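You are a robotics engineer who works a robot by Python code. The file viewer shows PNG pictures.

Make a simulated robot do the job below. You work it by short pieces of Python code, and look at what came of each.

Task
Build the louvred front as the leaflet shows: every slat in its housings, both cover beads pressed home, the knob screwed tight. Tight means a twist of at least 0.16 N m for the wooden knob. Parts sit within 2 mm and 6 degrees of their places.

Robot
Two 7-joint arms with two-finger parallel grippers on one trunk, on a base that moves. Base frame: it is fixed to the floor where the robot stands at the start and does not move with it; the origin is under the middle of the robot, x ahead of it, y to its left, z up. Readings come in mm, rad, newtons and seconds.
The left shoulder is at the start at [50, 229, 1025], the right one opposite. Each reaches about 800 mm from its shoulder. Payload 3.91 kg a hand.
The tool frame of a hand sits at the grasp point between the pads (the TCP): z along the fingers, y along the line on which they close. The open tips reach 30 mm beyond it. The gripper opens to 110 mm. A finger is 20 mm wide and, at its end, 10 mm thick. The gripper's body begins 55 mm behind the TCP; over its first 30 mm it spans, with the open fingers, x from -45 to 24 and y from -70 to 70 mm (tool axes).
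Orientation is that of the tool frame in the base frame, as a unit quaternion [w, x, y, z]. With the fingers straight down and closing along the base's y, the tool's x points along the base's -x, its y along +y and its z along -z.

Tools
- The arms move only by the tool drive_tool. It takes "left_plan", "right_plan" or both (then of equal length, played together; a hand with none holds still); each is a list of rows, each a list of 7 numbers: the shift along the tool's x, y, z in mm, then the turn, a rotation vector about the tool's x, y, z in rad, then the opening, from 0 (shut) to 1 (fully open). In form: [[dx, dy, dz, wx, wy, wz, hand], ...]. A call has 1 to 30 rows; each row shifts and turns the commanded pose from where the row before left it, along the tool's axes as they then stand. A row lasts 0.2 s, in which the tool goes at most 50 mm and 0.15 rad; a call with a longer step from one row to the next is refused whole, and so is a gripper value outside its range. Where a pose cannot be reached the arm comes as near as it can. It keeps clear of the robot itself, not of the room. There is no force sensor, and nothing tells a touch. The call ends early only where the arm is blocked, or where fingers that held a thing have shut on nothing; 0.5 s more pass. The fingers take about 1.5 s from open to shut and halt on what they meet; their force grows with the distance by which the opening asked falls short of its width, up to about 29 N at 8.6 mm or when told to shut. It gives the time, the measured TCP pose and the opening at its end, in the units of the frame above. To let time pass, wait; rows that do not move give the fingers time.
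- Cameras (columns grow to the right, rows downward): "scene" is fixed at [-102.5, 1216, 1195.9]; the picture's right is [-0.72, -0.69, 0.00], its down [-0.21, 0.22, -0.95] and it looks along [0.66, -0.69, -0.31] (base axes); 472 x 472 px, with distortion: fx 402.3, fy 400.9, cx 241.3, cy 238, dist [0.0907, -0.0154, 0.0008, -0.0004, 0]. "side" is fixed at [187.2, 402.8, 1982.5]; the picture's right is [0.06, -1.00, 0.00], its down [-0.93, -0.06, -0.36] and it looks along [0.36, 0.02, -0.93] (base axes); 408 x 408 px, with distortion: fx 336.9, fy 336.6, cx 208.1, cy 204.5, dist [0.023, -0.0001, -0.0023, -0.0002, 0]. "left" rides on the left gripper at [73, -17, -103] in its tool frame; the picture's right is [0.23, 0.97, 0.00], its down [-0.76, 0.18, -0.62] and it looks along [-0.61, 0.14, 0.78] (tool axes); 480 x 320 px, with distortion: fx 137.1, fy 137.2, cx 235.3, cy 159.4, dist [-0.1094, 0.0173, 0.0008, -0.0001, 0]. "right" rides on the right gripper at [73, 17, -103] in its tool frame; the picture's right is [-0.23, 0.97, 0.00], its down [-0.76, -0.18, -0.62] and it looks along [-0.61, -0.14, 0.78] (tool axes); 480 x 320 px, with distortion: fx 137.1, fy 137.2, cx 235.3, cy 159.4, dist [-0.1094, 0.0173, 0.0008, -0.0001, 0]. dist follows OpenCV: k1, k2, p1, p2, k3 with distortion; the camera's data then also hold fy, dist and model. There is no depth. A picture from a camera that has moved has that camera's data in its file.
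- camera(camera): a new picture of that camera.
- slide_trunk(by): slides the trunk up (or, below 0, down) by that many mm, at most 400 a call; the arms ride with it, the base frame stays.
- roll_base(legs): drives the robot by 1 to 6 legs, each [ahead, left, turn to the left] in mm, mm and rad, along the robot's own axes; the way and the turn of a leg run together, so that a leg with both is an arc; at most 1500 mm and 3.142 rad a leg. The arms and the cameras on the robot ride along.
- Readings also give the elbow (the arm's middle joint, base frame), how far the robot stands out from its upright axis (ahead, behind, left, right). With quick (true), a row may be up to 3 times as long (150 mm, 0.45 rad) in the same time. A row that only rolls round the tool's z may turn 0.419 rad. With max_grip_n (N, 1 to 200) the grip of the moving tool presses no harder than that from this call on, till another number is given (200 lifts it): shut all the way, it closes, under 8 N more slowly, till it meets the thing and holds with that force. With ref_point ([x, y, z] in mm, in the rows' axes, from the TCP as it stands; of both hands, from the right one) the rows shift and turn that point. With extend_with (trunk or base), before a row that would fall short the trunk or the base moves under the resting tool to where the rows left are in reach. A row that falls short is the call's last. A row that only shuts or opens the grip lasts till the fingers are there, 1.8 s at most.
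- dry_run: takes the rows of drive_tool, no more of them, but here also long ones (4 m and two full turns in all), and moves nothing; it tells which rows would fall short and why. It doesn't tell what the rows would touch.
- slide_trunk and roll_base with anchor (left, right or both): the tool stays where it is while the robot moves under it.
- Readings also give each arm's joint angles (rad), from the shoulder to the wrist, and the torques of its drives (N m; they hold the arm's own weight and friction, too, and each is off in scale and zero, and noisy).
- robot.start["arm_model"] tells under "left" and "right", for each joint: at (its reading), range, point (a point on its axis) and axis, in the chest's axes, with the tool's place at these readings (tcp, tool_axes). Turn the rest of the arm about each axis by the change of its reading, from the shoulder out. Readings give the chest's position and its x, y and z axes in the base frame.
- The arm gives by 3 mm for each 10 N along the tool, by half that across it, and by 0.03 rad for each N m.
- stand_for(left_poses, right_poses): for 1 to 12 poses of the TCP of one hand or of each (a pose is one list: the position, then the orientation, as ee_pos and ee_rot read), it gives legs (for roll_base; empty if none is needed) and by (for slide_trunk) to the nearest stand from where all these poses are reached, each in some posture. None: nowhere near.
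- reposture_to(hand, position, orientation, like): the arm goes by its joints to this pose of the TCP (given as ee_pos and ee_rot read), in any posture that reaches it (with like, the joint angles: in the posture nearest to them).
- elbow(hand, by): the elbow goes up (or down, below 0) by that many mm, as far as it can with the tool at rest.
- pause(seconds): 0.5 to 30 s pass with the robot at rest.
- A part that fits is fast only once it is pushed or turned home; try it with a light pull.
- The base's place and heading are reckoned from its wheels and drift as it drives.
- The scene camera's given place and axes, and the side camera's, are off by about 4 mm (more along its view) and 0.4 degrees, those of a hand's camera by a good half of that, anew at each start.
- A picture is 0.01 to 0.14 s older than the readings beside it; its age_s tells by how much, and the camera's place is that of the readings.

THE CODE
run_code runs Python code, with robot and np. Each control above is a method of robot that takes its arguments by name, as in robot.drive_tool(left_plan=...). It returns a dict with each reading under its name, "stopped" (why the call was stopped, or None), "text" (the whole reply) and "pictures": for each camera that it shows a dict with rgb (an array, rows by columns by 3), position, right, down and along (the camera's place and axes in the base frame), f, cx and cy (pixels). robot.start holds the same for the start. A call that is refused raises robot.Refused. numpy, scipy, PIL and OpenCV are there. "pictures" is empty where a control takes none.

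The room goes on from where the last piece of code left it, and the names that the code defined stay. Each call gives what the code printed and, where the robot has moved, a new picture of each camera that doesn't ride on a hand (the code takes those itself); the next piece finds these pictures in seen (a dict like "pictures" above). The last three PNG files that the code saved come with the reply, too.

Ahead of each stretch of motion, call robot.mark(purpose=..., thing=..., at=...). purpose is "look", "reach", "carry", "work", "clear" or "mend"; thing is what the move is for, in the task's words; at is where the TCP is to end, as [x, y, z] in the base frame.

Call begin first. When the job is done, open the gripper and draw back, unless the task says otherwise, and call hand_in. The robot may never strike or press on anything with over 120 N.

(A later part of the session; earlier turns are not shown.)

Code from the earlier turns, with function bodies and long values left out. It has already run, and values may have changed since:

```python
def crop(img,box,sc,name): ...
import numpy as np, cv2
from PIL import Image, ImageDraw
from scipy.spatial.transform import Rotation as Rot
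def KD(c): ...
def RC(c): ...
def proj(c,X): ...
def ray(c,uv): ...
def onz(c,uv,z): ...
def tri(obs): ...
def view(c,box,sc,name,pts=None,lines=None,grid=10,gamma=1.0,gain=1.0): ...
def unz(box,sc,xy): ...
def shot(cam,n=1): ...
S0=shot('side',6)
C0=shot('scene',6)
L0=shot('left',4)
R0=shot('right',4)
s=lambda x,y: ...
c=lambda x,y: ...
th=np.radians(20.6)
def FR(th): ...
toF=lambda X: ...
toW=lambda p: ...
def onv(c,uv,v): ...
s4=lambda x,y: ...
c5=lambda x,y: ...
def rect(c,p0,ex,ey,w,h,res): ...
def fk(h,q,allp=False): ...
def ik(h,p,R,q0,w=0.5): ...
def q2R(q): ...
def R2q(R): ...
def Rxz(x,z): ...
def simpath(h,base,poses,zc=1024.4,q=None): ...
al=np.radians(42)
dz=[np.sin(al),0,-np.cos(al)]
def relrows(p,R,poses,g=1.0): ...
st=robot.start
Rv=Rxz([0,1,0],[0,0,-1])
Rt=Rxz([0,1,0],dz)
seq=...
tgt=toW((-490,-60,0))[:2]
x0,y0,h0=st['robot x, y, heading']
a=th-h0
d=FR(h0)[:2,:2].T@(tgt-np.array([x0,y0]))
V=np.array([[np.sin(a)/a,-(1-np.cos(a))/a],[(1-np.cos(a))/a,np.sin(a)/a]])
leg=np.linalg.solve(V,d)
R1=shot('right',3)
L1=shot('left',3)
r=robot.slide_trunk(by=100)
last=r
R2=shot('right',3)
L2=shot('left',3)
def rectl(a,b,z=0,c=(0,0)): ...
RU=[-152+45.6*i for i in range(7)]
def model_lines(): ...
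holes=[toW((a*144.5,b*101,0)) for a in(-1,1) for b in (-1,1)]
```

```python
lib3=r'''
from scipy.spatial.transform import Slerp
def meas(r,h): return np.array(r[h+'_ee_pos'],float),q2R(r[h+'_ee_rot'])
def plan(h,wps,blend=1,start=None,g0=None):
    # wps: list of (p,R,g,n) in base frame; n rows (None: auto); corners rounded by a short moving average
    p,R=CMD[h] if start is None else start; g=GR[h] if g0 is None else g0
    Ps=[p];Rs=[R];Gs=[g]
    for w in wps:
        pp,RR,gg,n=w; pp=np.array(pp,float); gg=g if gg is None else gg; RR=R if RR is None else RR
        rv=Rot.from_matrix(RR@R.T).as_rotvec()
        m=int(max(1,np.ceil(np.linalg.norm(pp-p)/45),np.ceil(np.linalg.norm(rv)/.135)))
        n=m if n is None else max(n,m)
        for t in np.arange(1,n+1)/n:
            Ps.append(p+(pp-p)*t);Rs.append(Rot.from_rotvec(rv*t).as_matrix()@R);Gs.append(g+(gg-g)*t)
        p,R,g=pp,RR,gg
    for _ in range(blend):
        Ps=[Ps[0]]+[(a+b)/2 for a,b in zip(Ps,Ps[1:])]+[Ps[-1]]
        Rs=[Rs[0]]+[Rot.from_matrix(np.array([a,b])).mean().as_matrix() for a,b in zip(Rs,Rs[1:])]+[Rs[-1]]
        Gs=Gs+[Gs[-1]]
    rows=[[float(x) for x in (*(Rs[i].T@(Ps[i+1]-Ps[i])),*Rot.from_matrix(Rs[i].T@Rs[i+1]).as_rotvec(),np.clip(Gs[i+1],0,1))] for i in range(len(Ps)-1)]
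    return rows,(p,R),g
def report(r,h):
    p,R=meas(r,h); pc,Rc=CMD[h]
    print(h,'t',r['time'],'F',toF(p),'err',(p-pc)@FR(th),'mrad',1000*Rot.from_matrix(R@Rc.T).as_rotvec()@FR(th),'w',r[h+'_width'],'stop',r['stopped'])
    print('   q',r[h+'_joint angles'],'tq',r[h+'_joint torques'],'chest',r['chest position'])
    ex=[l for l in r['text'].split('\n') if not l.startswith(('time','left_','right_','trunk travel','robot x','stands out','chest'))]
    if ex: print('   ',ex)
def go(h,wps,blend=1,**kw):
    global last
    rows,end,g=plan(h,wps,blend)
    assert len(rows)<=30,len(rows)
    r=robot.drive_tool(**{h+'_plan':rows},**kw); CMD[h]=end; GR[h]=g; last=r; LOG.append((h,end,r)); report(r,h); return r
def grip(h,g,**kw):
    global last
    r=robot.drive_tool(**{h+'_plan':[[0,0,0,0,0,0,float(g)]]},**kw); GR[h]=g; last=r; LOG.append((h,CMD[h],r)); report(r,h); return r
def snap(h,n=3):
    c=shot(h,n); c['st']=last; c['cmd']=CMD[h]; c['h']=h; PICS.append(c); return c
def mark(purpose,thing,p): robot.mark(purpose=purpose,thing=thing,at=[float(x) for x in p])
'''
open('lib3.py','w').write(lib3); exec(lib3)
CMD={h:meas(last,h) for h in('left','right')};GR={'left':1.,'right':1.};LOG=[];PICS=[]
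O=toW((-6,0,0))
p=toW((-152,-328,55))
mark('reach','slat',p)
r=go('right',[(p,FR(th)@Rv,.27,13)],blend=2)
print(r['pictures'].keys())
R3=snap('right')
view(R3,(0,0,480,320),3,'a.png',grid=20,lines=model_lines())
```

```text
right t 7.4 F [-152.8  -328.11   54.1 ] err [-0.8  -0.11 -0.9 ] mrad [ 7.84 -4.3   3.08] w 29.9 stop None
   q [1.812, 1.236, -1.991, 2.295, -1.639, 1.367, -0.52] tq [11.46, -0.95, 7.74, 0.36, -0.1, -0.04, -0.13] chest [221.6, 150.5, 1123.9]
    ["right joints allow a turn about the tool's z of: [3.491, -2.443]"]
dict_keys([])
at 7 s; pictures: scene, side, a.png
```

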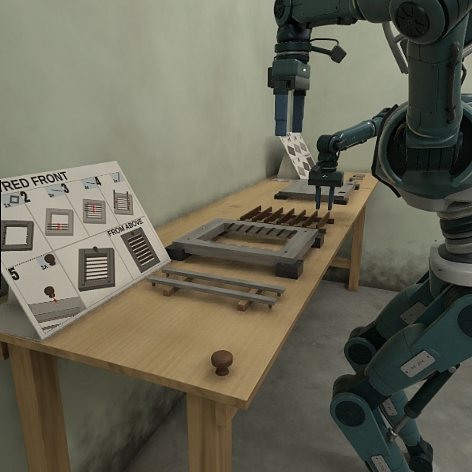

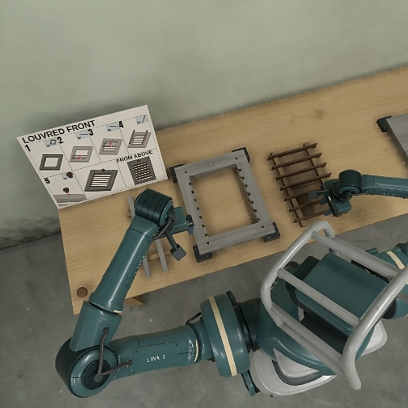

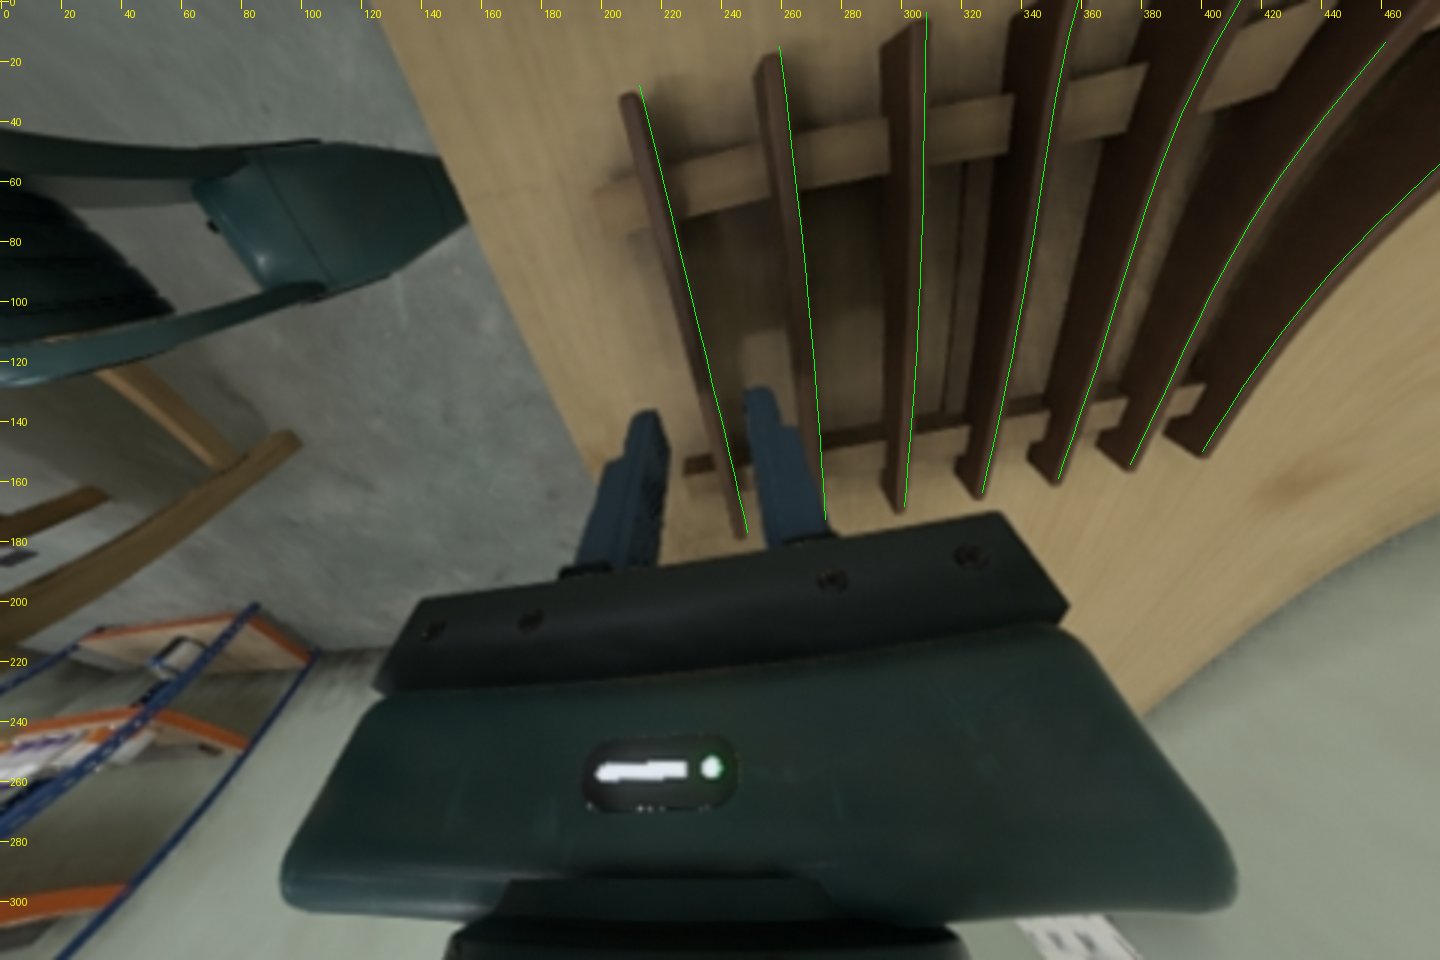

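```python
def toolcam(c,h):
    p,R=meas(c['st'],h); return R.T@(c['position']-p), RC(c)@R
R0['st']=st;L0['st']=st
for cc in (R0,R1,R2,R3): print(toolcam(cc,'right')[0],(toolcam(cc,'right')[1]*100).ravel())
for cc in (L0,L1,L2): print(toolcam(cc,'left')[0],(toolcam(cc,'left')[1]*100).ravel())
def fkw(r,h):
    p,R=fk(h,r[h+'_joint angles']);A=np.array(r['chest axes']).T;return A@p+r['chest position'],A@R
for cc in (R0,R1,R2,R3):
    p,R=fkw(cc['st'],'right');pm,Rm=meas(cc['st'],'right');print(p-pm,1000*Rot.from_matrix(R@Rm.T).as_rotvec())
def nomcam(h):
    pos=np.array([73,17 if h=='right' else -17,-103.]); 
    Rm=Rot.from_matrix(np.array([toolcam(cc,h)[1] for cc in ((R0,R1,R2,R3) if h=='right' else (L0,L1,L2))])).mean().as_matrix()
    return pos,Rm
HE={h:nomcam(h) for h in('left','right')}; HE0=dict(HE)
def intool(c,h):
    d=dict(c); d['position']=HE[h][0]; d['right'],d['down'],d['along']=HE[h][1]; return d
def fingers(w):
    L=[]
    for s_ in(1,-1):
        a,b=s_*w/2,s_*(w/2+10)
        L+=[np.array([[10,a,-30],[10,a,30],[10,b,30],[10,b,5]]),np.array([[10,a,30],[-10,a,30],[-10,a,-30]])]
    return L
view(intool(R3,'right'),(185,115,285,195),12,'a.png',lines=fingers(29.9),gamma=.6)
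view(intool(R0,'right'),(140,110,340,200),7,'b.png',lines=fingers(110),gamma=.7)
view(R3,(190,0,410,190),6,'c.png',gamma=.6)
```

```text
[  73.2   17.  -102.9] [-22.82  97.36  -0.09 -76.13 -17.9  -62.32 -60.69 -14.15  78.21]
[  74.44   15.74 -105.6 ] [-22.43  97.45  -0.28 -76.17 -17.71 -62.33 -60.79 -13.77  78.2 ]
[  73.41   17.6  -102.31] [-22.78  97.37  -0.36 -76.09 -18.03 -62.33 -60.76 -13.92  78.2 ]
[  74.85   16.45 -103.35] [-22.54  97.43   0.   -76.13 -17.61 -62.4  -60.79 -14.07  78.15]
[  71.44  -17.66 -101.6 ] [ 22.58  97.42   0.09 -76.16  17.71 -62.34 -60.74  14.    78.19]
[  72.45  -17.67 -103.8 ] [ 22.52  97.43   0.25 -76.3   17.8  -62.14 -60.58  13.8   78.35]
[  73.83  -18.21 -105.3 ] [ 22.67  97.4    0.24 -76.45  17.94 -61.91 -60.34  13.85  78.53]
[ 0.91 -0.93 -0.46] [-1.32 -0.28  0.25]
[ 0.29 -0.41  0.54] [ 0.53 -0.17  2.07]
[-0.94 -0.06 -0.69] [3.09 0.08 0.91]
[-0.98  0.57 -0.76] [-0.78  0.13  2.  ]
at 7 s; pictures: a.png, b.png, c.png
```

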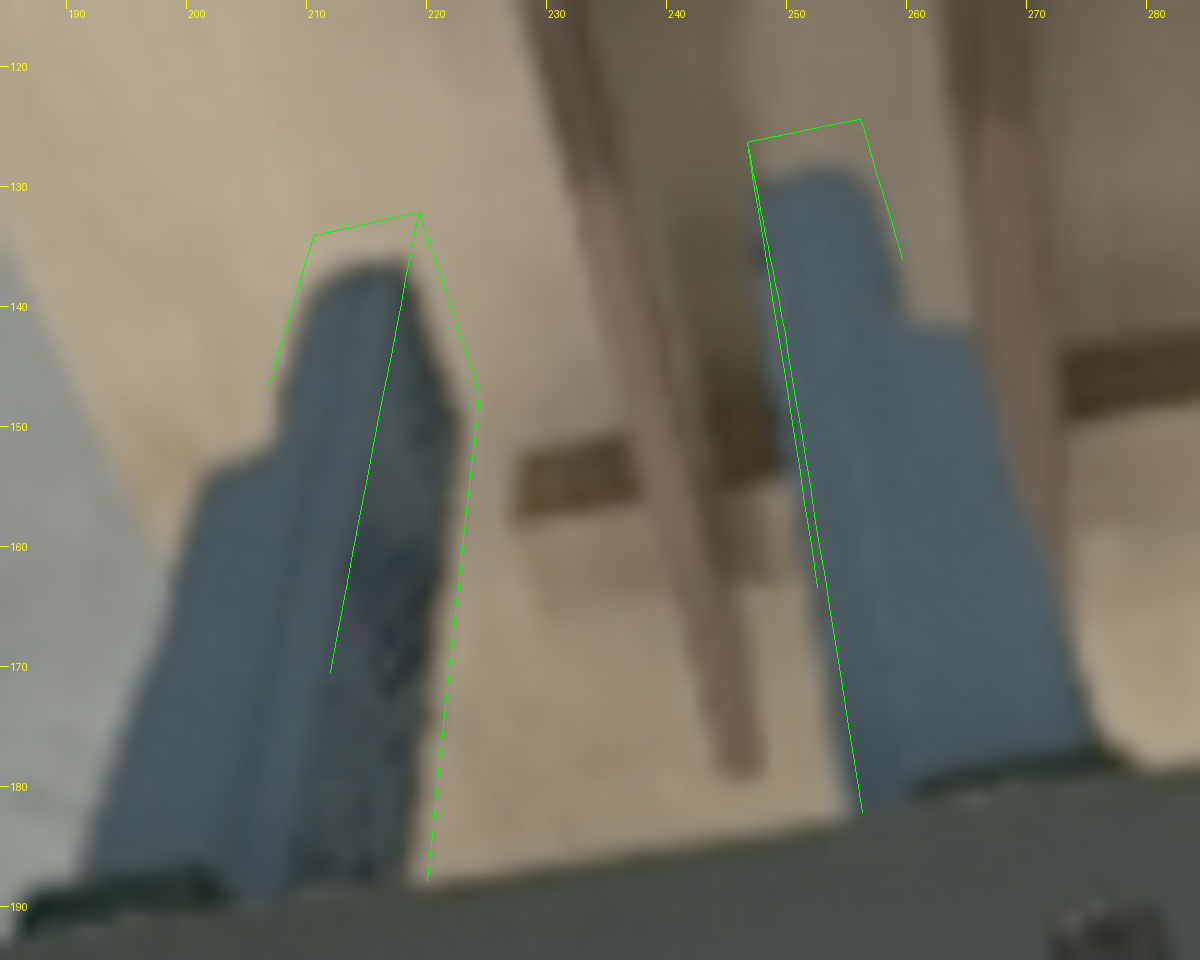

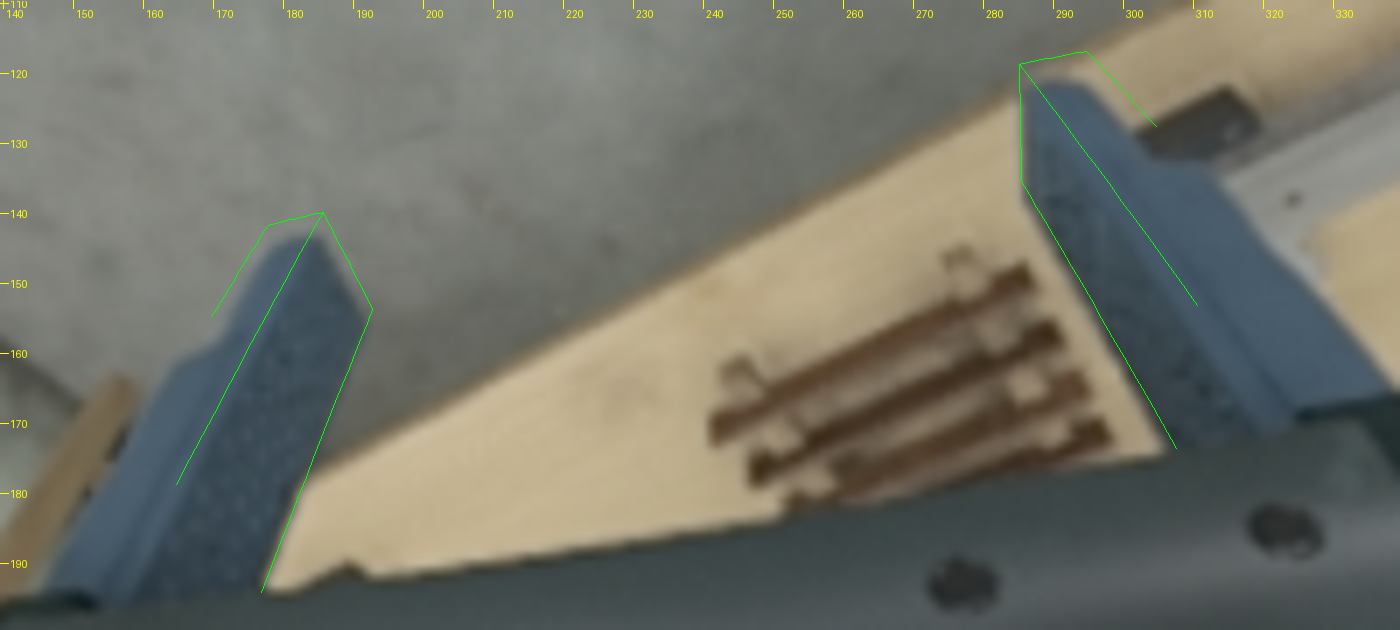

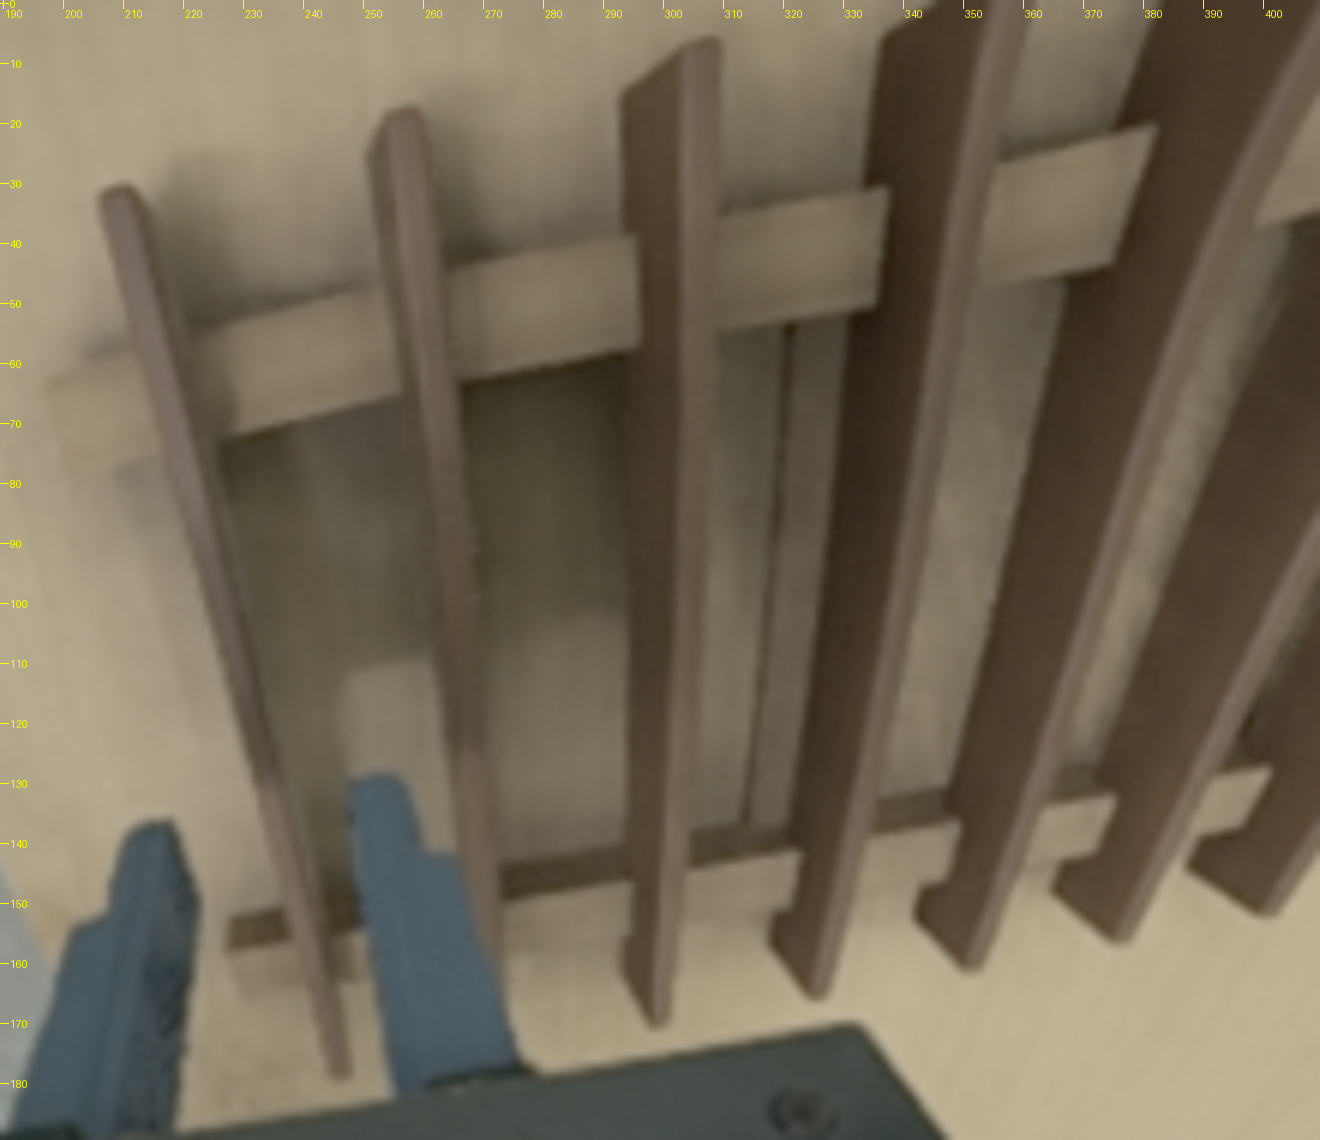

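```python
lib4=r'''
from scipy.ndimage import map_coordinates, gaussian_filter1d
from scipy.spatial import ConvexHull
def rv2R(v): return Rot.from_rotvec(v).as_matrix()
def boxV(lo,hi): return np.array([[x,y,z] for x in(lo[0],hi[0]) for y in (lo[1],hi[1]) for z in (lo[2],hi[2])],float)
def toolpose(c):
    if 'tp' not in c:
        h=c['h']; p1,Ra=meas(c['st'],h); Rb=RC(c).T@HE0[h][1]; p2=c['position']-Rb@HE0[h][0]; p3,Rc=fkw(c['st'],h)
        c['tp']=((p1+p2+p3)/3,Rot.from_matrix(np.array([Ra,Rb,Rc])).mean().as_matrix())
    return c['tp']
def toolF(c,M):
    p,R=toolpose(c); o=M['O%d'%c['stand']]; A=FR(o[3]); d=M['d'+c['id']]
    return A.T@(p-o[:3])+d[:3], rv2R(d[3:])@A.T@R
def camF(c,M):
    d={k:c[k] for k in('f','fy','cx','cy','dist','rgb')}
    if c['h'] in('left','right'):
        p,R=toolF(c,M); e=M['he'+c['h']]; d['position']=p+R@(HE0[c['h']][0]+e[:3]); Rm=HE0[c['h']][1]@rv2R(e[3:]).T@R.T
    else:
        o=M['O0'];A=FR(o[3]);e=M['he'+c['h']]; d['position']=A.T@(c['position']-o[:3])+e[:3]; Rm=RC(c)@A@rv2R(e[3:]).T
    d['right'],d['down'],d['along']=Rm; return d
def prismV(L,W,t,ch):  # x length, y thickness, z from 0 to W
    s=[(-t/2,ch),(-t/2+ch,0),(t/2-ch,0),(t/2,ch),(t/2,W-ch),(t/2-ch,W),(-t/2+ch,W),(-t/2,W-ch)]
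    return np.array([[x,y,z] for x in(-L/2,L/2) for y,z in s])
PE=[(i,i+8) for i in range(8)]+[(o+i,o+(i+1)%8) for o in(0,8) for i in range(8)]
BE=[(i,j) for i in range(8) for j in range(i) if bin(i^j).count('1')==1]
RVt=np.array([[0,1,0],[1,0,0],[0,0,-1.]])
def frameV(M):
    A,B,a,b,T=M['frame']; h0,pit,hw,hd,al=M['hous']; hu,hv,hr=M['hole']; V=[];E=[]
    def seg(p,q): V.extend([p,q]);E.append((len(V)-2,len(V)-1))
    for s in(1,-1):
        seg((-A,s*B,0),(A,s*B,0));seg((s*A,-B,0),(s*A,B,0));seg((s*a,-b+3,0),(s*a,b-3,0))
        for i in range(7):
            u=h0+pit*i
            seg((u+hw,s*b,0),(u+pit-hw if i<6 else a,s*b,0))
            seg((u-hw,s*b,0),(u-hw,s*hd,0));seg((u+hw,s*b,0),(u+hw,s*hd,0));seg((u-hw,s*hd,0),(u+hw,s*hd,0))
            for k in(1,-1): seg((u+k*M['hw2'][0]+5*np.tan(al),s*b,-5),(u+k*M['hw2'][0]+17*np.tan(al),s*b,-17))
    return np.array(V,float),E
def objV(name,c,M):
    if name=='frame': return frameV(M)[0]
    if name=='holes':
        hu,hv,_=M['hole']; return np.array([[a*hu,b*hv,0] for a in(-1,1) for b in(-1,1)],float)
    if name.startswith('rack'):
        i=int(name[4]); u0,pit,v,z,yaw=M['rack']; e=M[name]
        return prismV(*M['slat'])@(FR(yaw+e[2])@rv2R([0,e[3],0])@RVt).T+np.array([u0+pit*i+e[0],v+e[1],z])
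    if name.startswith('held'):
        p,R=toolF(c,M); e=M[name]
        return (prismV(*M['slat'])@rv2R(e[3:]).T+e[:3])@R.T+p
    if name.startswith('fing'):
        p,R=toolF(c,M); s=1 if name[4]=='+' else -1; w=c['st'][c['h']+'_width']/2; fx,fz,f0,f1=M['fing']
        return boxV((-fx,s*(w+f0),-45),(fx,s*(w+f1),fz))@R.T+p
    if name.startswith('seat'):
        i=int(name[4]); h0,pit,hw,hd,al=M['hous']; e=M[name]; R=Rxz([0,1,0],[np.sin(al),0,-np.cos(al)])
        return (prismV(*M['slat'])@rv2R(e[3:]).T+e[:3])@R.T+np.array([h0+pit*i,0,0])
    return XOBJ[name[:4]](name,c,M)
XOBJ={}
def occluders(c,M):
    A,B,a,b,T=M['frame'];hd=M['hous'][3]; L={}
    for s in(1,-1):
        L['fr%d'%s]=boxV((s*(a+.3),-B+.3,-T),(s*(A-.3),B-.3,-.3)); L['fs%d'%s]=boxV((-A+.3,s*(b+.3),-T),(A-.3,s*(B-.3),-.3))
        v=M['rack'][2]+s*71; L['bar%d'%s]=boxV((-180,v-12,-48),(145,v+12,M['rack'][3]-13))
    if c['h'] in('left','right'):
        p,R=toolF(c,M); w=c['st'][c['h']+'_width']/2
        L['body']=boxV((-45,-75,-120),(25,75,-52))@R.T+p
        for s in(1,-1):
            L['fb%d'%s]=boxV((-12,s*(w+8),-55),(12,s*(w+19),8))@R.T+p
            L['fing'+('+' if s>0 else '-')]=boxV((-12.5,s*(w-2),-55),(12.5,s*(w+12),32))@R.T+p
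    for n in c['objs']+c.get('occ',[]):
        if n not in('frame','holes') and not n.startswith('fing'): L[n]=objV(n,c,M)
    return {k:ConvexHull(v).equations for k,v in L.items()}
def hidden(cp,X,eq):
    d=X-cp; num=-(eq[:,:3]@cp+eq[:,3]); den=d@eq[:,:3].T
    t=num/np.where(abs(den)<1e-9,1e-9,den)
    t0=np.where(den<0,t,-np.inf).max(1); t1=np.where(den>=0,t,np.inf).min(1)
    return (np.maximum(t0,0)<np.minimum(t1,.999))
def silh(V,E,cp):
    out=[]
    for i,j in E:
        n=np.cross(V[i]-cp,V[j]-cp); n/=np.linalg.norm(n)+1e-12; s=(V-cp)@n
        if s.min()>-1e-6 or s.max()<1e-6: out.append((i,j))
    return out
def measure(c,M,rng=2.5,step=2.,thr=5.):
    cf=camF(c,M); cp=cf['position']; oc=occluders(c,M); img=np.asarray(c['rgb'],float); H,W=img.shape[:2]; obs={}; Rm=RC(cf)
    def vis(X,name):
        pc=(X-cp)@Rm.T; q=proj(cf,X)
        ok=(pc[:,2]>5)&(np.hypot(pc[:,0],pc[:,1])<2.0*pc[:,2])&(q[:,0]>3)&(q[:,0]<W-4)&(q[:,1]>3)&(q[:,1]<H-4)
        for k,eq in oc.items():
            if k!=name and not(name.startswith('fing') and k.startswith('fing')): ok&=~hidden(cp,X,eq)
        for bx in c.get('mask',[]): ok&=~((q[:,0]>bx[0])&(q[:,1]>bx[1])&(q[:,0]<bx[2])&(q[:,1]<bx[3]))
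        return ok,q
    for name in c['objs']:
        V=objV(name,c,M); rows=[]
        if name=='holes':
            ok,q=vis(V,name)
            for i in np.where(ok)[0]:
                ring=V[i]+6*np.array([[1,0,0],[-1,0,0],[0,1,0],[0,-1,0]]); o2,q2=vis(ring,name)
                if not o2.all(): continue
                r=max(2.6,np.linalg.norm(q2-q[i],axis=1).max()); g=img.mean(2); cc=q[i].copy(); yy,xx=np.mgrid[:H,:W]
                for it in range(4):
                    dd=np.hypot(xx-cc[0],yy-cc[1]); m=dd<r+(1.5 if it==0 else 0); bg=np.median(g[(dd>r)&(dd<r+1.5)]); w=np.clip(bg-g[m],0,None); 
                    if w.max()<12: break
                    w=np.clip(w-.25*w.max(),0,.45*w.max()); cc=np.array([xx[m]@w,yy[m]@w])/w.sum()
                else:
                    for n in((2,0),(0,2)): rows.append([i,i,0,*cc,*n])
        else:
            E=frameV(M)[1] if name=='frame' else silh(V,PE if len(V)==16 else BE,cp)
            for i,j in E:
                Lm=np.linalg.norm(V[i]-V[j]); dist=np.linalg.norm(np.linspace(V[i],V[j],5)-cp,axis=1).mean(); Lp=Lm*c['f']/dist
                if Lp<2.2: continue
                mg=min(.5,1.6/Lp); ts=np.linspace(mg,1-mg,int(max(0,Lp-3.2)/step)+1) if Lp>3.2+step else np.array([.5])
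                X=V[i]+ts[:,None]*(V[j]-V[i]); ok,q=vis(X,name)
                if not ok.any(): continue
                ts,X,q=ts[ok],X[ok],q[ok]; tg=proj(cf,X+(V[j]-V[i])/Lm*.1)-q; tg/=np.linalg.norm(tg,axis=1)[:,None]; n=np.stack([-tg[:,1],tg[:,0]],1)
                ss=np.arange(-rng-1.5,rng+1.51,.25); S=q[:,None,:]+ss[None,:,None]*n[:,None,:]
                pr=np.mean([cv2.remap(img.astype(np.float32),(S[...,0]+o*tg[:,None,0]).astype(np.float32),(S[...,1]+o*tg[:,None,1]).astype(np.float32),cv2.INTER_CUBIC,borderMode=cv2.BORDER_REPLICATE) for o in(-.6,0,.6)],0)
                gr=np.linalg.norm(gaussian_filter1d(pr,2,axis=1,order=1,mode='nearest'),axis=2)*4
                for k in range(len(ts)):
                    g=gr[k]; pk=[m for m in range(6,len(ss)-6) if g[m]>=g[m-1] and g[m]>g[m+1] and g[m]>thr]
                    if not pk: continue
                    m=max(pk,key=lambda m:g[m]*np.exp(-(ss[m]/rng)**2)); s=ss[m]+.25*.5*(g[m-1]-g[m+1])/(g[m-1]-2*g[m]+g[m+1])
                    rows.append([i,j,ts[k],*(q[k]+s*n[k]),*(n[k]*min(1,np.sqrt(8/len(ts))))])
        if rows: obs[name]=np.array(rows)
    c['obs']=obs; return obs
def resid(c,M,split=False):
    cf=camF(c,M); out={}
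    for name,o in c['obs'].items():
        V=objV(name,c,M); i=o[:,0].astype(int);j=o[:,1].astype(int); X=V[i]+o[:,2:3]*(V[j]-V[i])
        out[name]=((proj(cf,X)-o[:,3:5])*o[:,5:7]).sum(1)*c.get('wt',1.)
    for k,(fn,uv,w) in c.get('pts',{}).items(): out[k]=(proj(cf,fn(c,M))[0]-uv)*w
    return out if split else (np.concatenate(list(out.values())) if out else np.zeros(0))
def addp(k,v,s): M[k]=np.array(v,float); PR[k]=(np.array(v,float),np.array(s,float)*np.ones(len(v)))
def reg(c,id,h,stand,objs,**kw):
    c.update(id=id,h=h,stand=stand,objs=list(objs),**kw)
    if h in('left','right'): addp('d'+id,np.zeros(6),[.6]*3+[.0015]*3)
    return c
def solve(cs,keys,it=5,sig=.3):
    keys=list(dict.fromkeys(list(keys)+['d'+c['id'] for c in cs if 'd'+c['id'] in M])); idx=[(k,i) for k in keys for i in range(len(M[k]))]
    sg=np.array([PR[k][1][i] for k,i in idx]); x0=np.array([PR[k][0][i] for k,i in idx])
    class Tr(dict):
        def __getitem__(s,k): s.used.add(k); return dict.__getitem__(s,k)
    for _ in range(it):
        x=np.array([M[k][i] for k,i in idx]); Hh=np.eye(len(x)); b=-(x-x0)/sg
        for c in cs:
            T=Tr(M);T.used=set(); r=resid(c,T)/sig; cols=[n for n,(k,i) in enumerate(idx) if k in T.used]; J=np.zeros((len(r),len(cols)))
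            for m,n in enumerate(cols):
                k,i=idx[n]; e=sg[n]*1e-3; M[k][i]+=e; J[:,m]=(resid(c,M)/sig-r)/1e-3; M[k][i]-=e
            w=1/(1+r*r/1.5); Hh[np.ix_(cols,cols)]+=J.T@(J*w[:,None]); b[cols]-=J.T@(r*w)
        dx=np.linalg.solve(Hh,b)*sg
        for n,(k,i) in enumerate(idx): M[k][i]+=dx[n]
    sd=np.sqrt(np.diag(np.linalg.inv(Hh)))*sg; SD.update({k:np.array([sd[n] for n,(kk,i) in enumerate(idx) if kk==k]) for k in keys})
def show(keys):
    for k in keys: print(k,np.array2string(M[k],precision=4 if abs(PR[k][1]).min()<.1 else 2),'+-',np.array2string(SD[k],precision=3) if k in SD else '')
def overlay(c,box,sc,name,gamma=.7,**kw):
    cf=camF(c,M); im=view(cf,box,sc,None,gamma=gamma,**kw); d=ImageDraw.Draw(im)
    for nm,o in c['obs'].items():
        V=objV(nm,c,M); X=V[o[:,0].astype(int)]+o[:,2:3]*(V[o[:,1].astype(int)]-V[o[:,0].astype(int)]); q=proj(cf,X)
        for a,b in zip(q,o[:,3:5]):
            a=(a+.5-box[:2])*sc;b=(b+.5-box[:2])*sc; d.line([tuple(a),tuple(b)],fill=(255,0,0)); d.ellipse([a[0]-1,a[1]-1,a[0]+1,a[1]+1],fill=(0,255,255))
    im.save(name)
'''
open('lib4.py','w').write(lib4); exec(lib4)
M={};PR={};SD={}
addp('O0',[662.4,380.3,841.5,th],[10,10,10,.02]); addp('O1',[*O,th],[10,10,10,.02])
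addp('frame',[174,139,122.7,92.5,24],[2,2,2,2,2]); addp('hous',[-114.7,34.5,5,104,al],[2,.5,1,2,.05]); addp('hw2',[5],[1]); addp('hole',[144.5,101,3],[2,2,1])
addp('slat',[205,26,6,1.2],[3,3,1,.5]); addp('rack',[-155,46,-329,-13,0],[5,1,5,4,.01])
for i in range(7): addp('rack%d'%i,[0,0,0,0],[.3,.5,.003,.01])
addp('fing',[9.5,30,0,10],[.5,.3,.3,.5])
for h in('left','right'): addp('he'+h,np.zeros(6),[2,2,2,.004,.004,.004])
M['heright'][0]=2.5
for h in('side','scene'): addp('he'+h,np.zeros(6),[5,5,5,.007,.007,.007])
RK=['rack%d'%i for i in range(7)];FG=['fing+','fing-'];FH=['frame','holes']
reg(S0,'S0','side',0,FH+RK);reg(C0,'C0','scene',0,FH+RK)
reg(R0,'R0','right',0,FH+FG);reg(L0,'L0','left',0,FH+FG)
reg(R1,'R1','right',1,FH+RK);reg(R2,'R2','right',1,FH+RK);reg(L1,'L1','left',1,FH);reg(L2,'L2','left',1,FH);reg(R3,'R3','right',1,RK+FG)
ALL=[S0,C0,R0,L0,R1,R2,L1,L2,R3]
import time;t0=time.time()
KEYS=[k for k in M if not k.startswith('d')]
for rng in (4,3,2,1.5):
    for cc in ALL: measure(cc,M,rng if cc is R3 else min(rng,2))
    solve(ALL,KEYS,3)
show(M.keys());print(time.time()-t0)
for cc in ALL: print(cc['id'],len(resid(cc,M)),np.median(abs(resid(cc,M))))
overlay(R3,(190,0,480,190),5,'a.png');overlay(R1,(120,40,330,180),7,'b.png');overlay(C0,(160,195,340,275),8,'c.png')
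```

```text
O0 [654.9017 380.1993 846.4118   0.3571] +- [1.264 1.163 1.555 0.002]
O1 [653.7825 377.2535 845.0524   0.3564] +- [0.588 0.401 0.811 0.001]
frame [173.59 138.86 123.29  93.15  24.  ] +- [0.312 0.227 0.242 0.164 2.   ]
hous [-112.5808   34.1404    5.0238  102.1578    0.7773] +- [0.262 0.076 0.104 0.203 0.011]
hw2 [5.61] +- [0.191]
hole [143.19 100.88   3.  ] +- [0.277 0.203 1.   ]
slat [199.87  24.12   6.67   2.  ] +- [0.521 0.648 0.14  0.372]
rack [-150.1815   44.8407 -325.2637  -13.746     0.0019] +- [0.433 0.102 0.568 0.557 0.002]
rack0 [-0.2444  0.4539  0.0007  0.0077] +- [0.225 0.293 0.002 0.007]
rack1 [ 0.386  -0.4986 -0.0024  0.0127] +- [0.189 0.276 0.002 0.007]
rack2 [ 0.3646 -0.2449  0.0003  0.0138] +- [0.176 0.247 0.002 0.008]
rack3 [ 0.0729 -0.1756  0.0006  0.0004] +- [0.169 0.262 0.002 0.008]
rack4 [-0.7795  0.4675  0.0019 -0.0226] +- [0.179 0.34  0.002 0.008]
rack5 [-0.3733  0.2318  0.0001 -0.0148] +- [0.195 0.338 0.002 0.008]
rack6 [ 0.5911 -0.1968 -0.001  -0.001 ] +- [0.231 0.34  0.002 0.009]
fing [ 9.36 30.04  0.62 10.09] +- [0.08  0.293 0.083 0.121]
heleft [ 1.1381  0.801  -3.0686 -0.0042 -0.0014 -0.001 ] +- [0.257 0.252 0.426 0.001 0.002 0.001]
heright [ 2.7838  1.3872  1.3884  0.001  -0.0013  0.0017] +- [0.219 0.17  0.412 0.001 0.001 0.001]
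heside [-0.02    2.9035 -0.6985 -0.0009  0.0025 -0.001 ] +- [2.87  2.962 2.56  0.002 0.003 0.002]
hescene [ 1.4375 -4.0382 -1.6243 -0.0024 -0.002  -0.0062] +- [2.624 2.261 1.956 0.001 0.001 0.002]
dR0 [0.1352 0.1212 0.0856 0.0004 0.0001 0.0002] +- [0.557 0.565 0.57  0.001 0.001 0.001]
dL0 [-0.1302 -0.1139 -0.0699 -0.0003  0.0002  0.0001] +- [0.559 0.561 0.571 0.001 0.001 0.001]
dR1 [ 0.0805  0.2831 -0.0329  0.0006 -0.0003  0.    ] +- [0.404 0.432 0.412 0.001 0.001 0.001]
dR2 [-0.0842  0.3031  0.5306 -0.0005  0.0001  0.0009] +- [0.46  0.472 0.445 0.001 0.001 0.001]
dL1 [-0.0629 -0.2789 -0.0378  0.0002 -0.0002 -0.0005] +- [0.451 0.454 0.507 0.001 0.001 0.001]
dL2 [ 0.0407  0.1698  0.1253  0.0006 -0.0001 -0.0004] +- [0.474 0.479 0.506 0.001 0.001 0.001]
dR3 [ 0.037  -0.4778 -0.5981 -0.0007 -0.002  -0.0002] +- [0.47  0.496 0.476 0.001 0.001 0.001]
8.74487853050232
S0 615 0.08529028284031959
C0 662 0.1248121779256128
R0 185 0.07703074076975963
L0 146 0.06659581252231961
R1 516 0.11191967567850482
R2 489 0.11370685065817587
L1 192 0.09811450848320938
L2 211 0.11309121697047186
R3 642 0.10224234474854935
at 7 s; pictures: a.png, b.png, c.png
```

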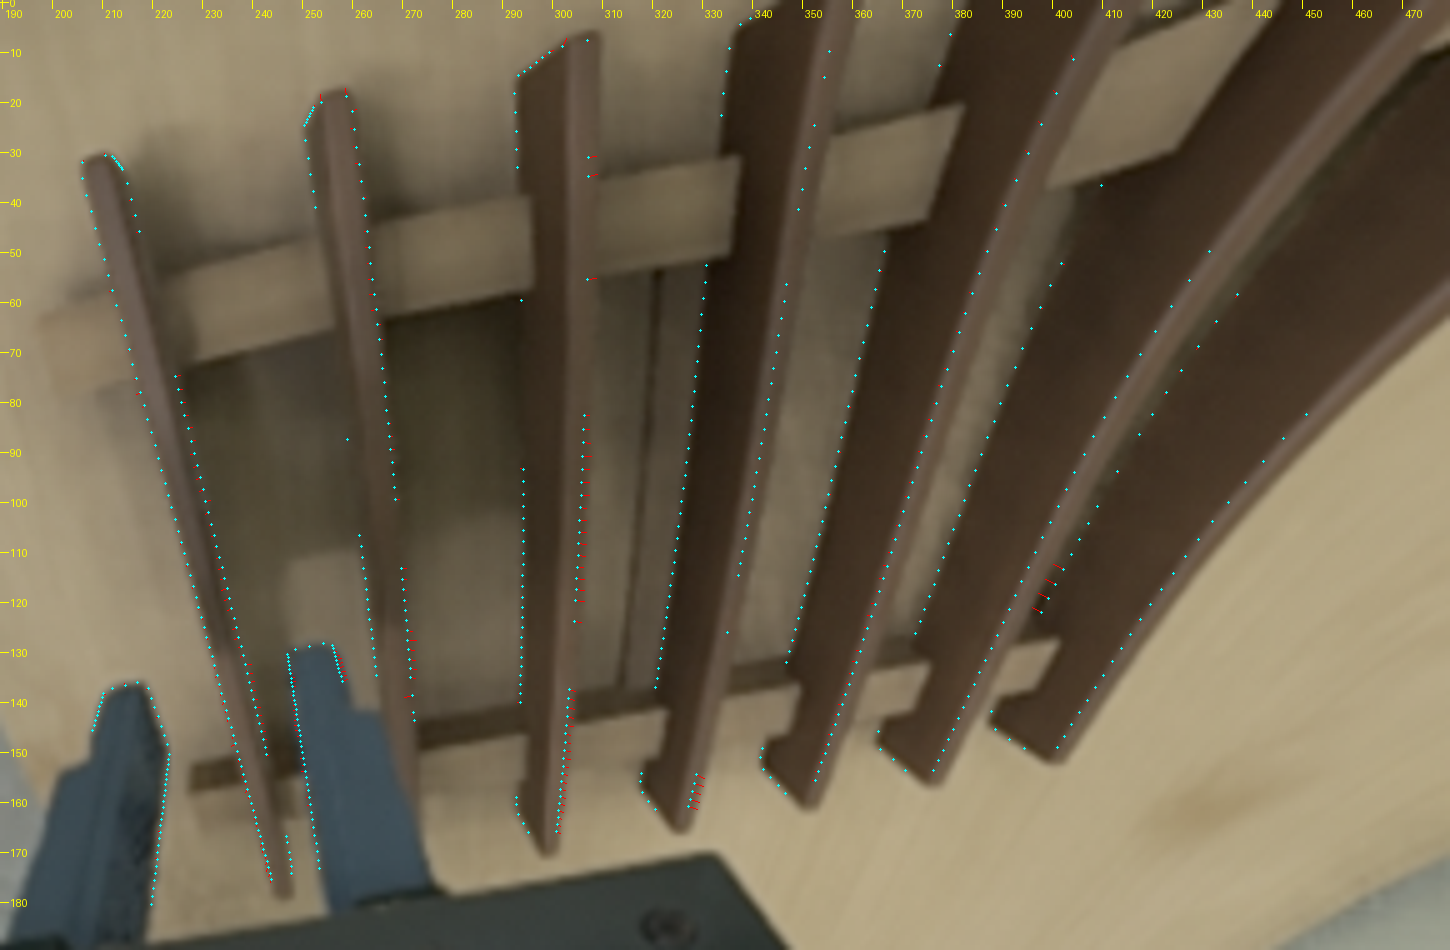

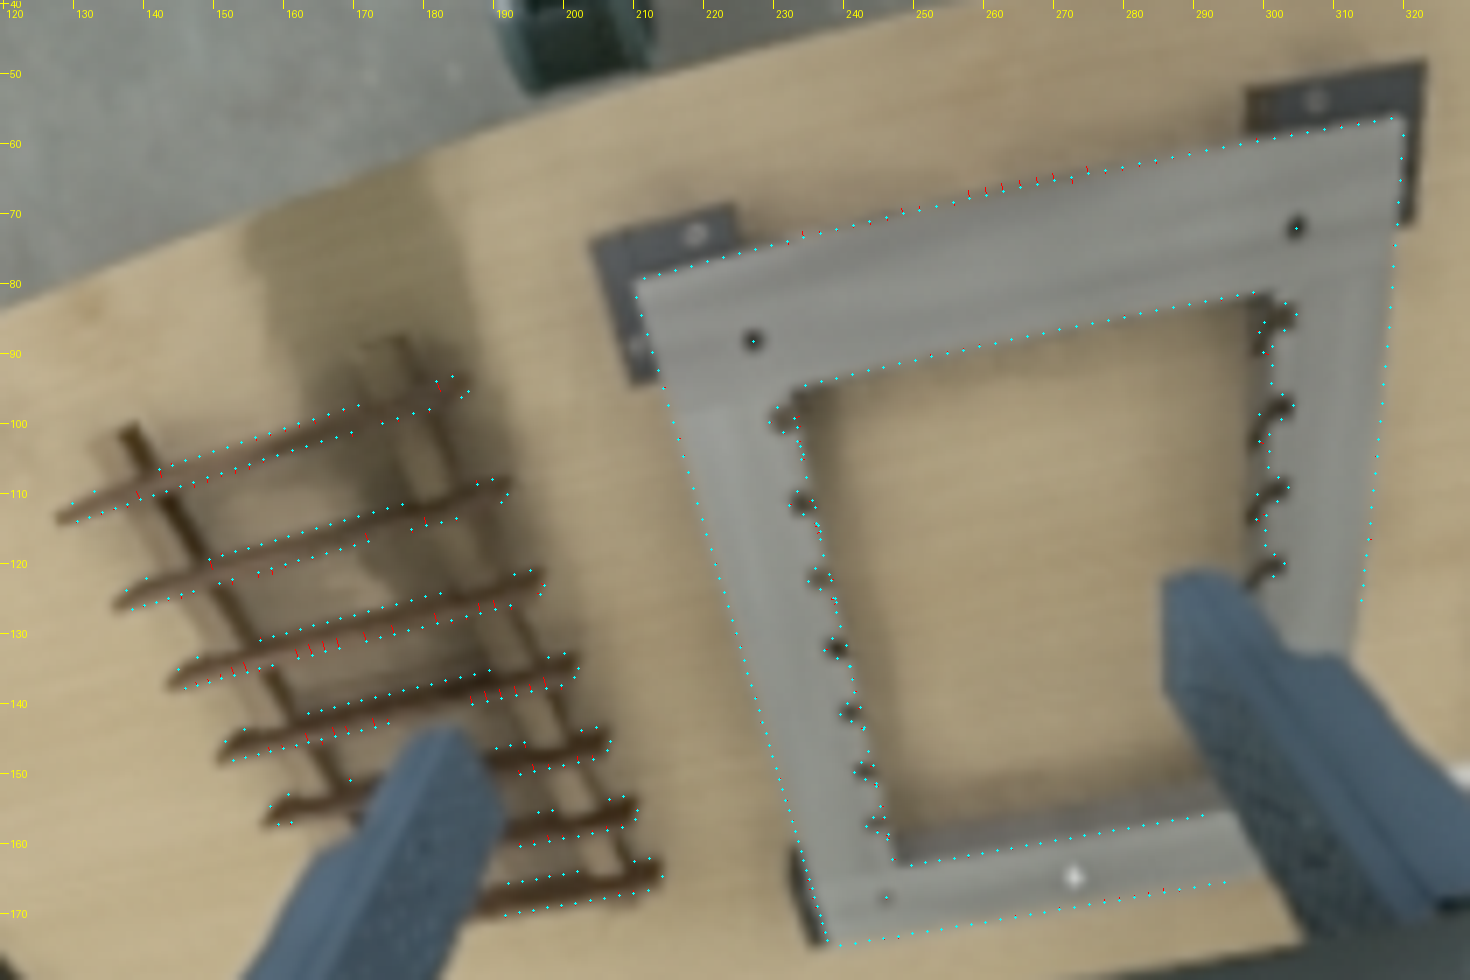

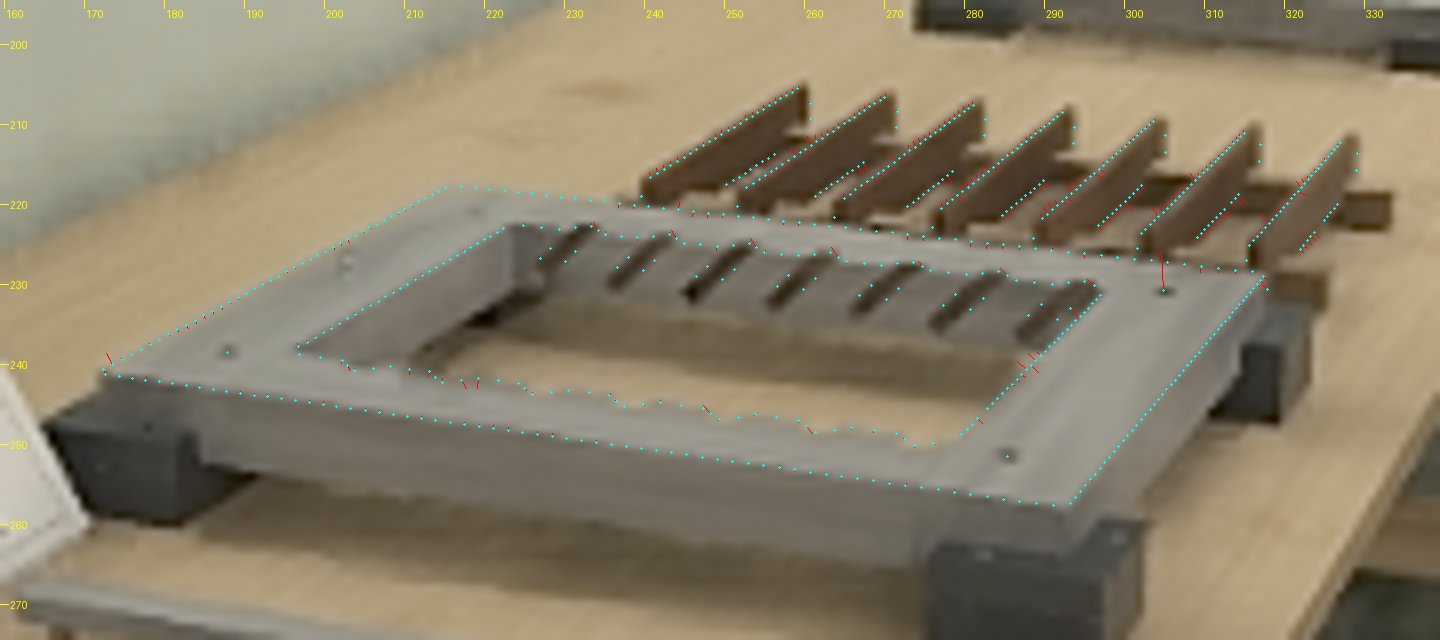

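```python
def endtop(name,end): return lambda c,M:objV(name,c,M)[[1+8*end,2+8*end]].mean(0)
bx=(190,0,410,190)
R3['pts']={}
for i,e,xy in [(0,0,(340,1079)),(2,0,(659,1027)),(3,0,(819,1000)),(4,0,(973,971)),(5,0,(1123,944)),(6,0,(1274,916)),(0,1,(117,185)),(1,1,(402,105)),(2,1,(703,36))]:
    R3['pts']['p%d%d'%(i,e)]=(endtop('rack%d'%i,e),unz(bx,6,xy),2)
R3['obs']={k:v for k,v in R3['obs'].items() if k in FG+['rack0','rack1']}
for cc in (R1,R2,S0): cc['wt']=.7
solve(ALL,KEYS,6,sig=1)
for rng in (1.2,1.2,1.2):
    for cc in ALL: measure(cc,M,rng)
    solve(ALL,KEYS,3)
show(KEYS)
print({k:v/2 for k,v in resid(R3,M,True).items() if k[0]=='p'})
overlay(R3,(190,0,480,190),5,'a.png')
# body corners in tool frame
def intool(c,h):
    e=M['he'+h]; d=dict(c); d['position']=HE0[h][0]+e[:3]; d['right'],d['down'],d['along']=HE0[h][1]@rv2R(e[3:]).T; return d
ct=intool(R3,'right')
for xy in [(420,600),(1000,511),(372,686),(1069,604),(375,703),(1065,628),(282,880),(1237,880)]:
    d=ray(ct,unz((0,0),3,xy)); print(xy,[ct['position']+d*(x-ct['position'][0])/d[0] for x in (15,24,30)])
```

```text
O0 [654.5407 379.9028 846.0762   0.3566] +- [1.278 1.173 1.566 0.002]
O1 [653.3801 376.8684 845.9422   0.3563] +- [0.601 0.412 0.808 0.001]
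frame [173.18 138.67 123.05  93.    24.  ] +- [0.325 0.239 0.258 0.175 2.   ]
hous [-112.4058   34.0656    5.036   102.0424    0.7875] +- [0.283 0.081 0.123 0.222 0.011]
hw2 [5.53] +- [0.195]
hole [143.01 100.7    3.  ] +- [0.289 0.22  1.   ]
slat [200.26  26.88   5.96   0.26] +- [0.503 0.356 0.14  0.225]
rack [-150.0355   44.9549 -325.2676  -12.2307   -0.0011] +- [0.474 0.105 0.581 0.488 0.002]
rack0 [-0.0627  0.445   0.002   0.0027] +- [0.224 0.273 0.002 0.006]
rack1 [ 0.1087 -0.1697 -0.0008  0.0056] +- [0.186 0.265 0.002 0.006]
rack2 [ 0.0281  0.0467 -0.001   0.0015] +- [0.157 0.233 0.002 0.006]
rack3 [-0.0479 -0.0789 -0.     -0.0048] +- [0.157 0.244 0.002 0.006]
rack4 [-0.0406  0.0382 -0.0003 -0.005 ] +- [0.173 0.295 0.002 0.007]
rack5 [ 0.1467 -0.1672 -0.0009 -0.    ] +- [0.196 0.288 0.002 0.008]
rack6 [-0.1144 -0.0768  0.0009 -0.0065] +- [0.232 0.311 0.002 0.008]
fing [ 9.38 30.03  0.64 10.08] +- [0.079 0.293 0.083 0.12 ]
heleft [ 1.1197  0.9748 -3.1498 -0.0032 -0.001  -0.0006] +- [0.259 0.255 0.427 0.001 0.002 0.001]
heright [ 2.718   1.568   1.3771  0.0024 -0.0008  0.0019] +- [0.221 0.17  0.41  0.001 0.001 0.001]
heside [-0.0156  0.4173 -2.844   0.0012  0.0022 -0.002 ] +- [3.133 3.23  2.751 0.003 0.003 0.002]
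hescene [ 1.3915 -5.073  -2.5585 -0.0033 -0.0007 -0.0056] +- [2.647 2.3   1.971 0.001 0.001 0.002]
{'p00': array([0.31, 0.04]), 'p20': array([0.14, 0.09]), 'p30': array([ 0.06, -0.03]), 'p40': array([0.19, 0.04]), 'p50': array([-0.01, -0.01]), 'p60': array([-0.69,  0.1 ]), 'p01': array([-1.14,  0.22]), 'p11': array([0.05, 0.91]), 'p21': array([0.06, 0.68])}
(420, 600) [array([ 15.  , -64.66, -48.84]), array([ 24.  , -52.32, -56.67]), array([ 30.  , -44.1 , -61.88])]
(1000, 511) [array([ 15.  ,  60.27, -48.84]), array([ 24.  ,  54.09, -56.66]), array([ 30.  ,  49.97, -61.88])]
(372, 686) [array([ 15.  , -64.28, -69.68]), array([ 24.  , -52.  , -74.42]), array([ 30.  , -43.82, -77.57])]
(1069, 604) [array([ 15.  ,  60.32, -69.48]), array([ 24.  ,  54.13, -74.25]), array([ 30.  ,  50.  , -77.42])]
(375, 703) [array([ 15.  , -60.93, -73.19]), array([ 24.  , -49.15, -77.4 ]), array([ 30.  , -41.29, -80.21])]
(1065, 628) [array([ 15.  ,  57.49, -73.04]), array([ 24.  ,  51.72, -77.27]), array([ 30.  ,  47.87, -80.1 ])]
(282, 880) [array([ 15.  , -59.74, -99.07]), array([ 24.  , -48.13, -99.45]), array([ 30.  , -40.39, -99.7 ])]
(1237, 880) [array([ 15.  ,  56.54, -99.78]), array([  24.  ,   50.91, -100.06]), array([  30.  ,   47.16, -100.24])]
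at 7 s; pictures: a.png
```

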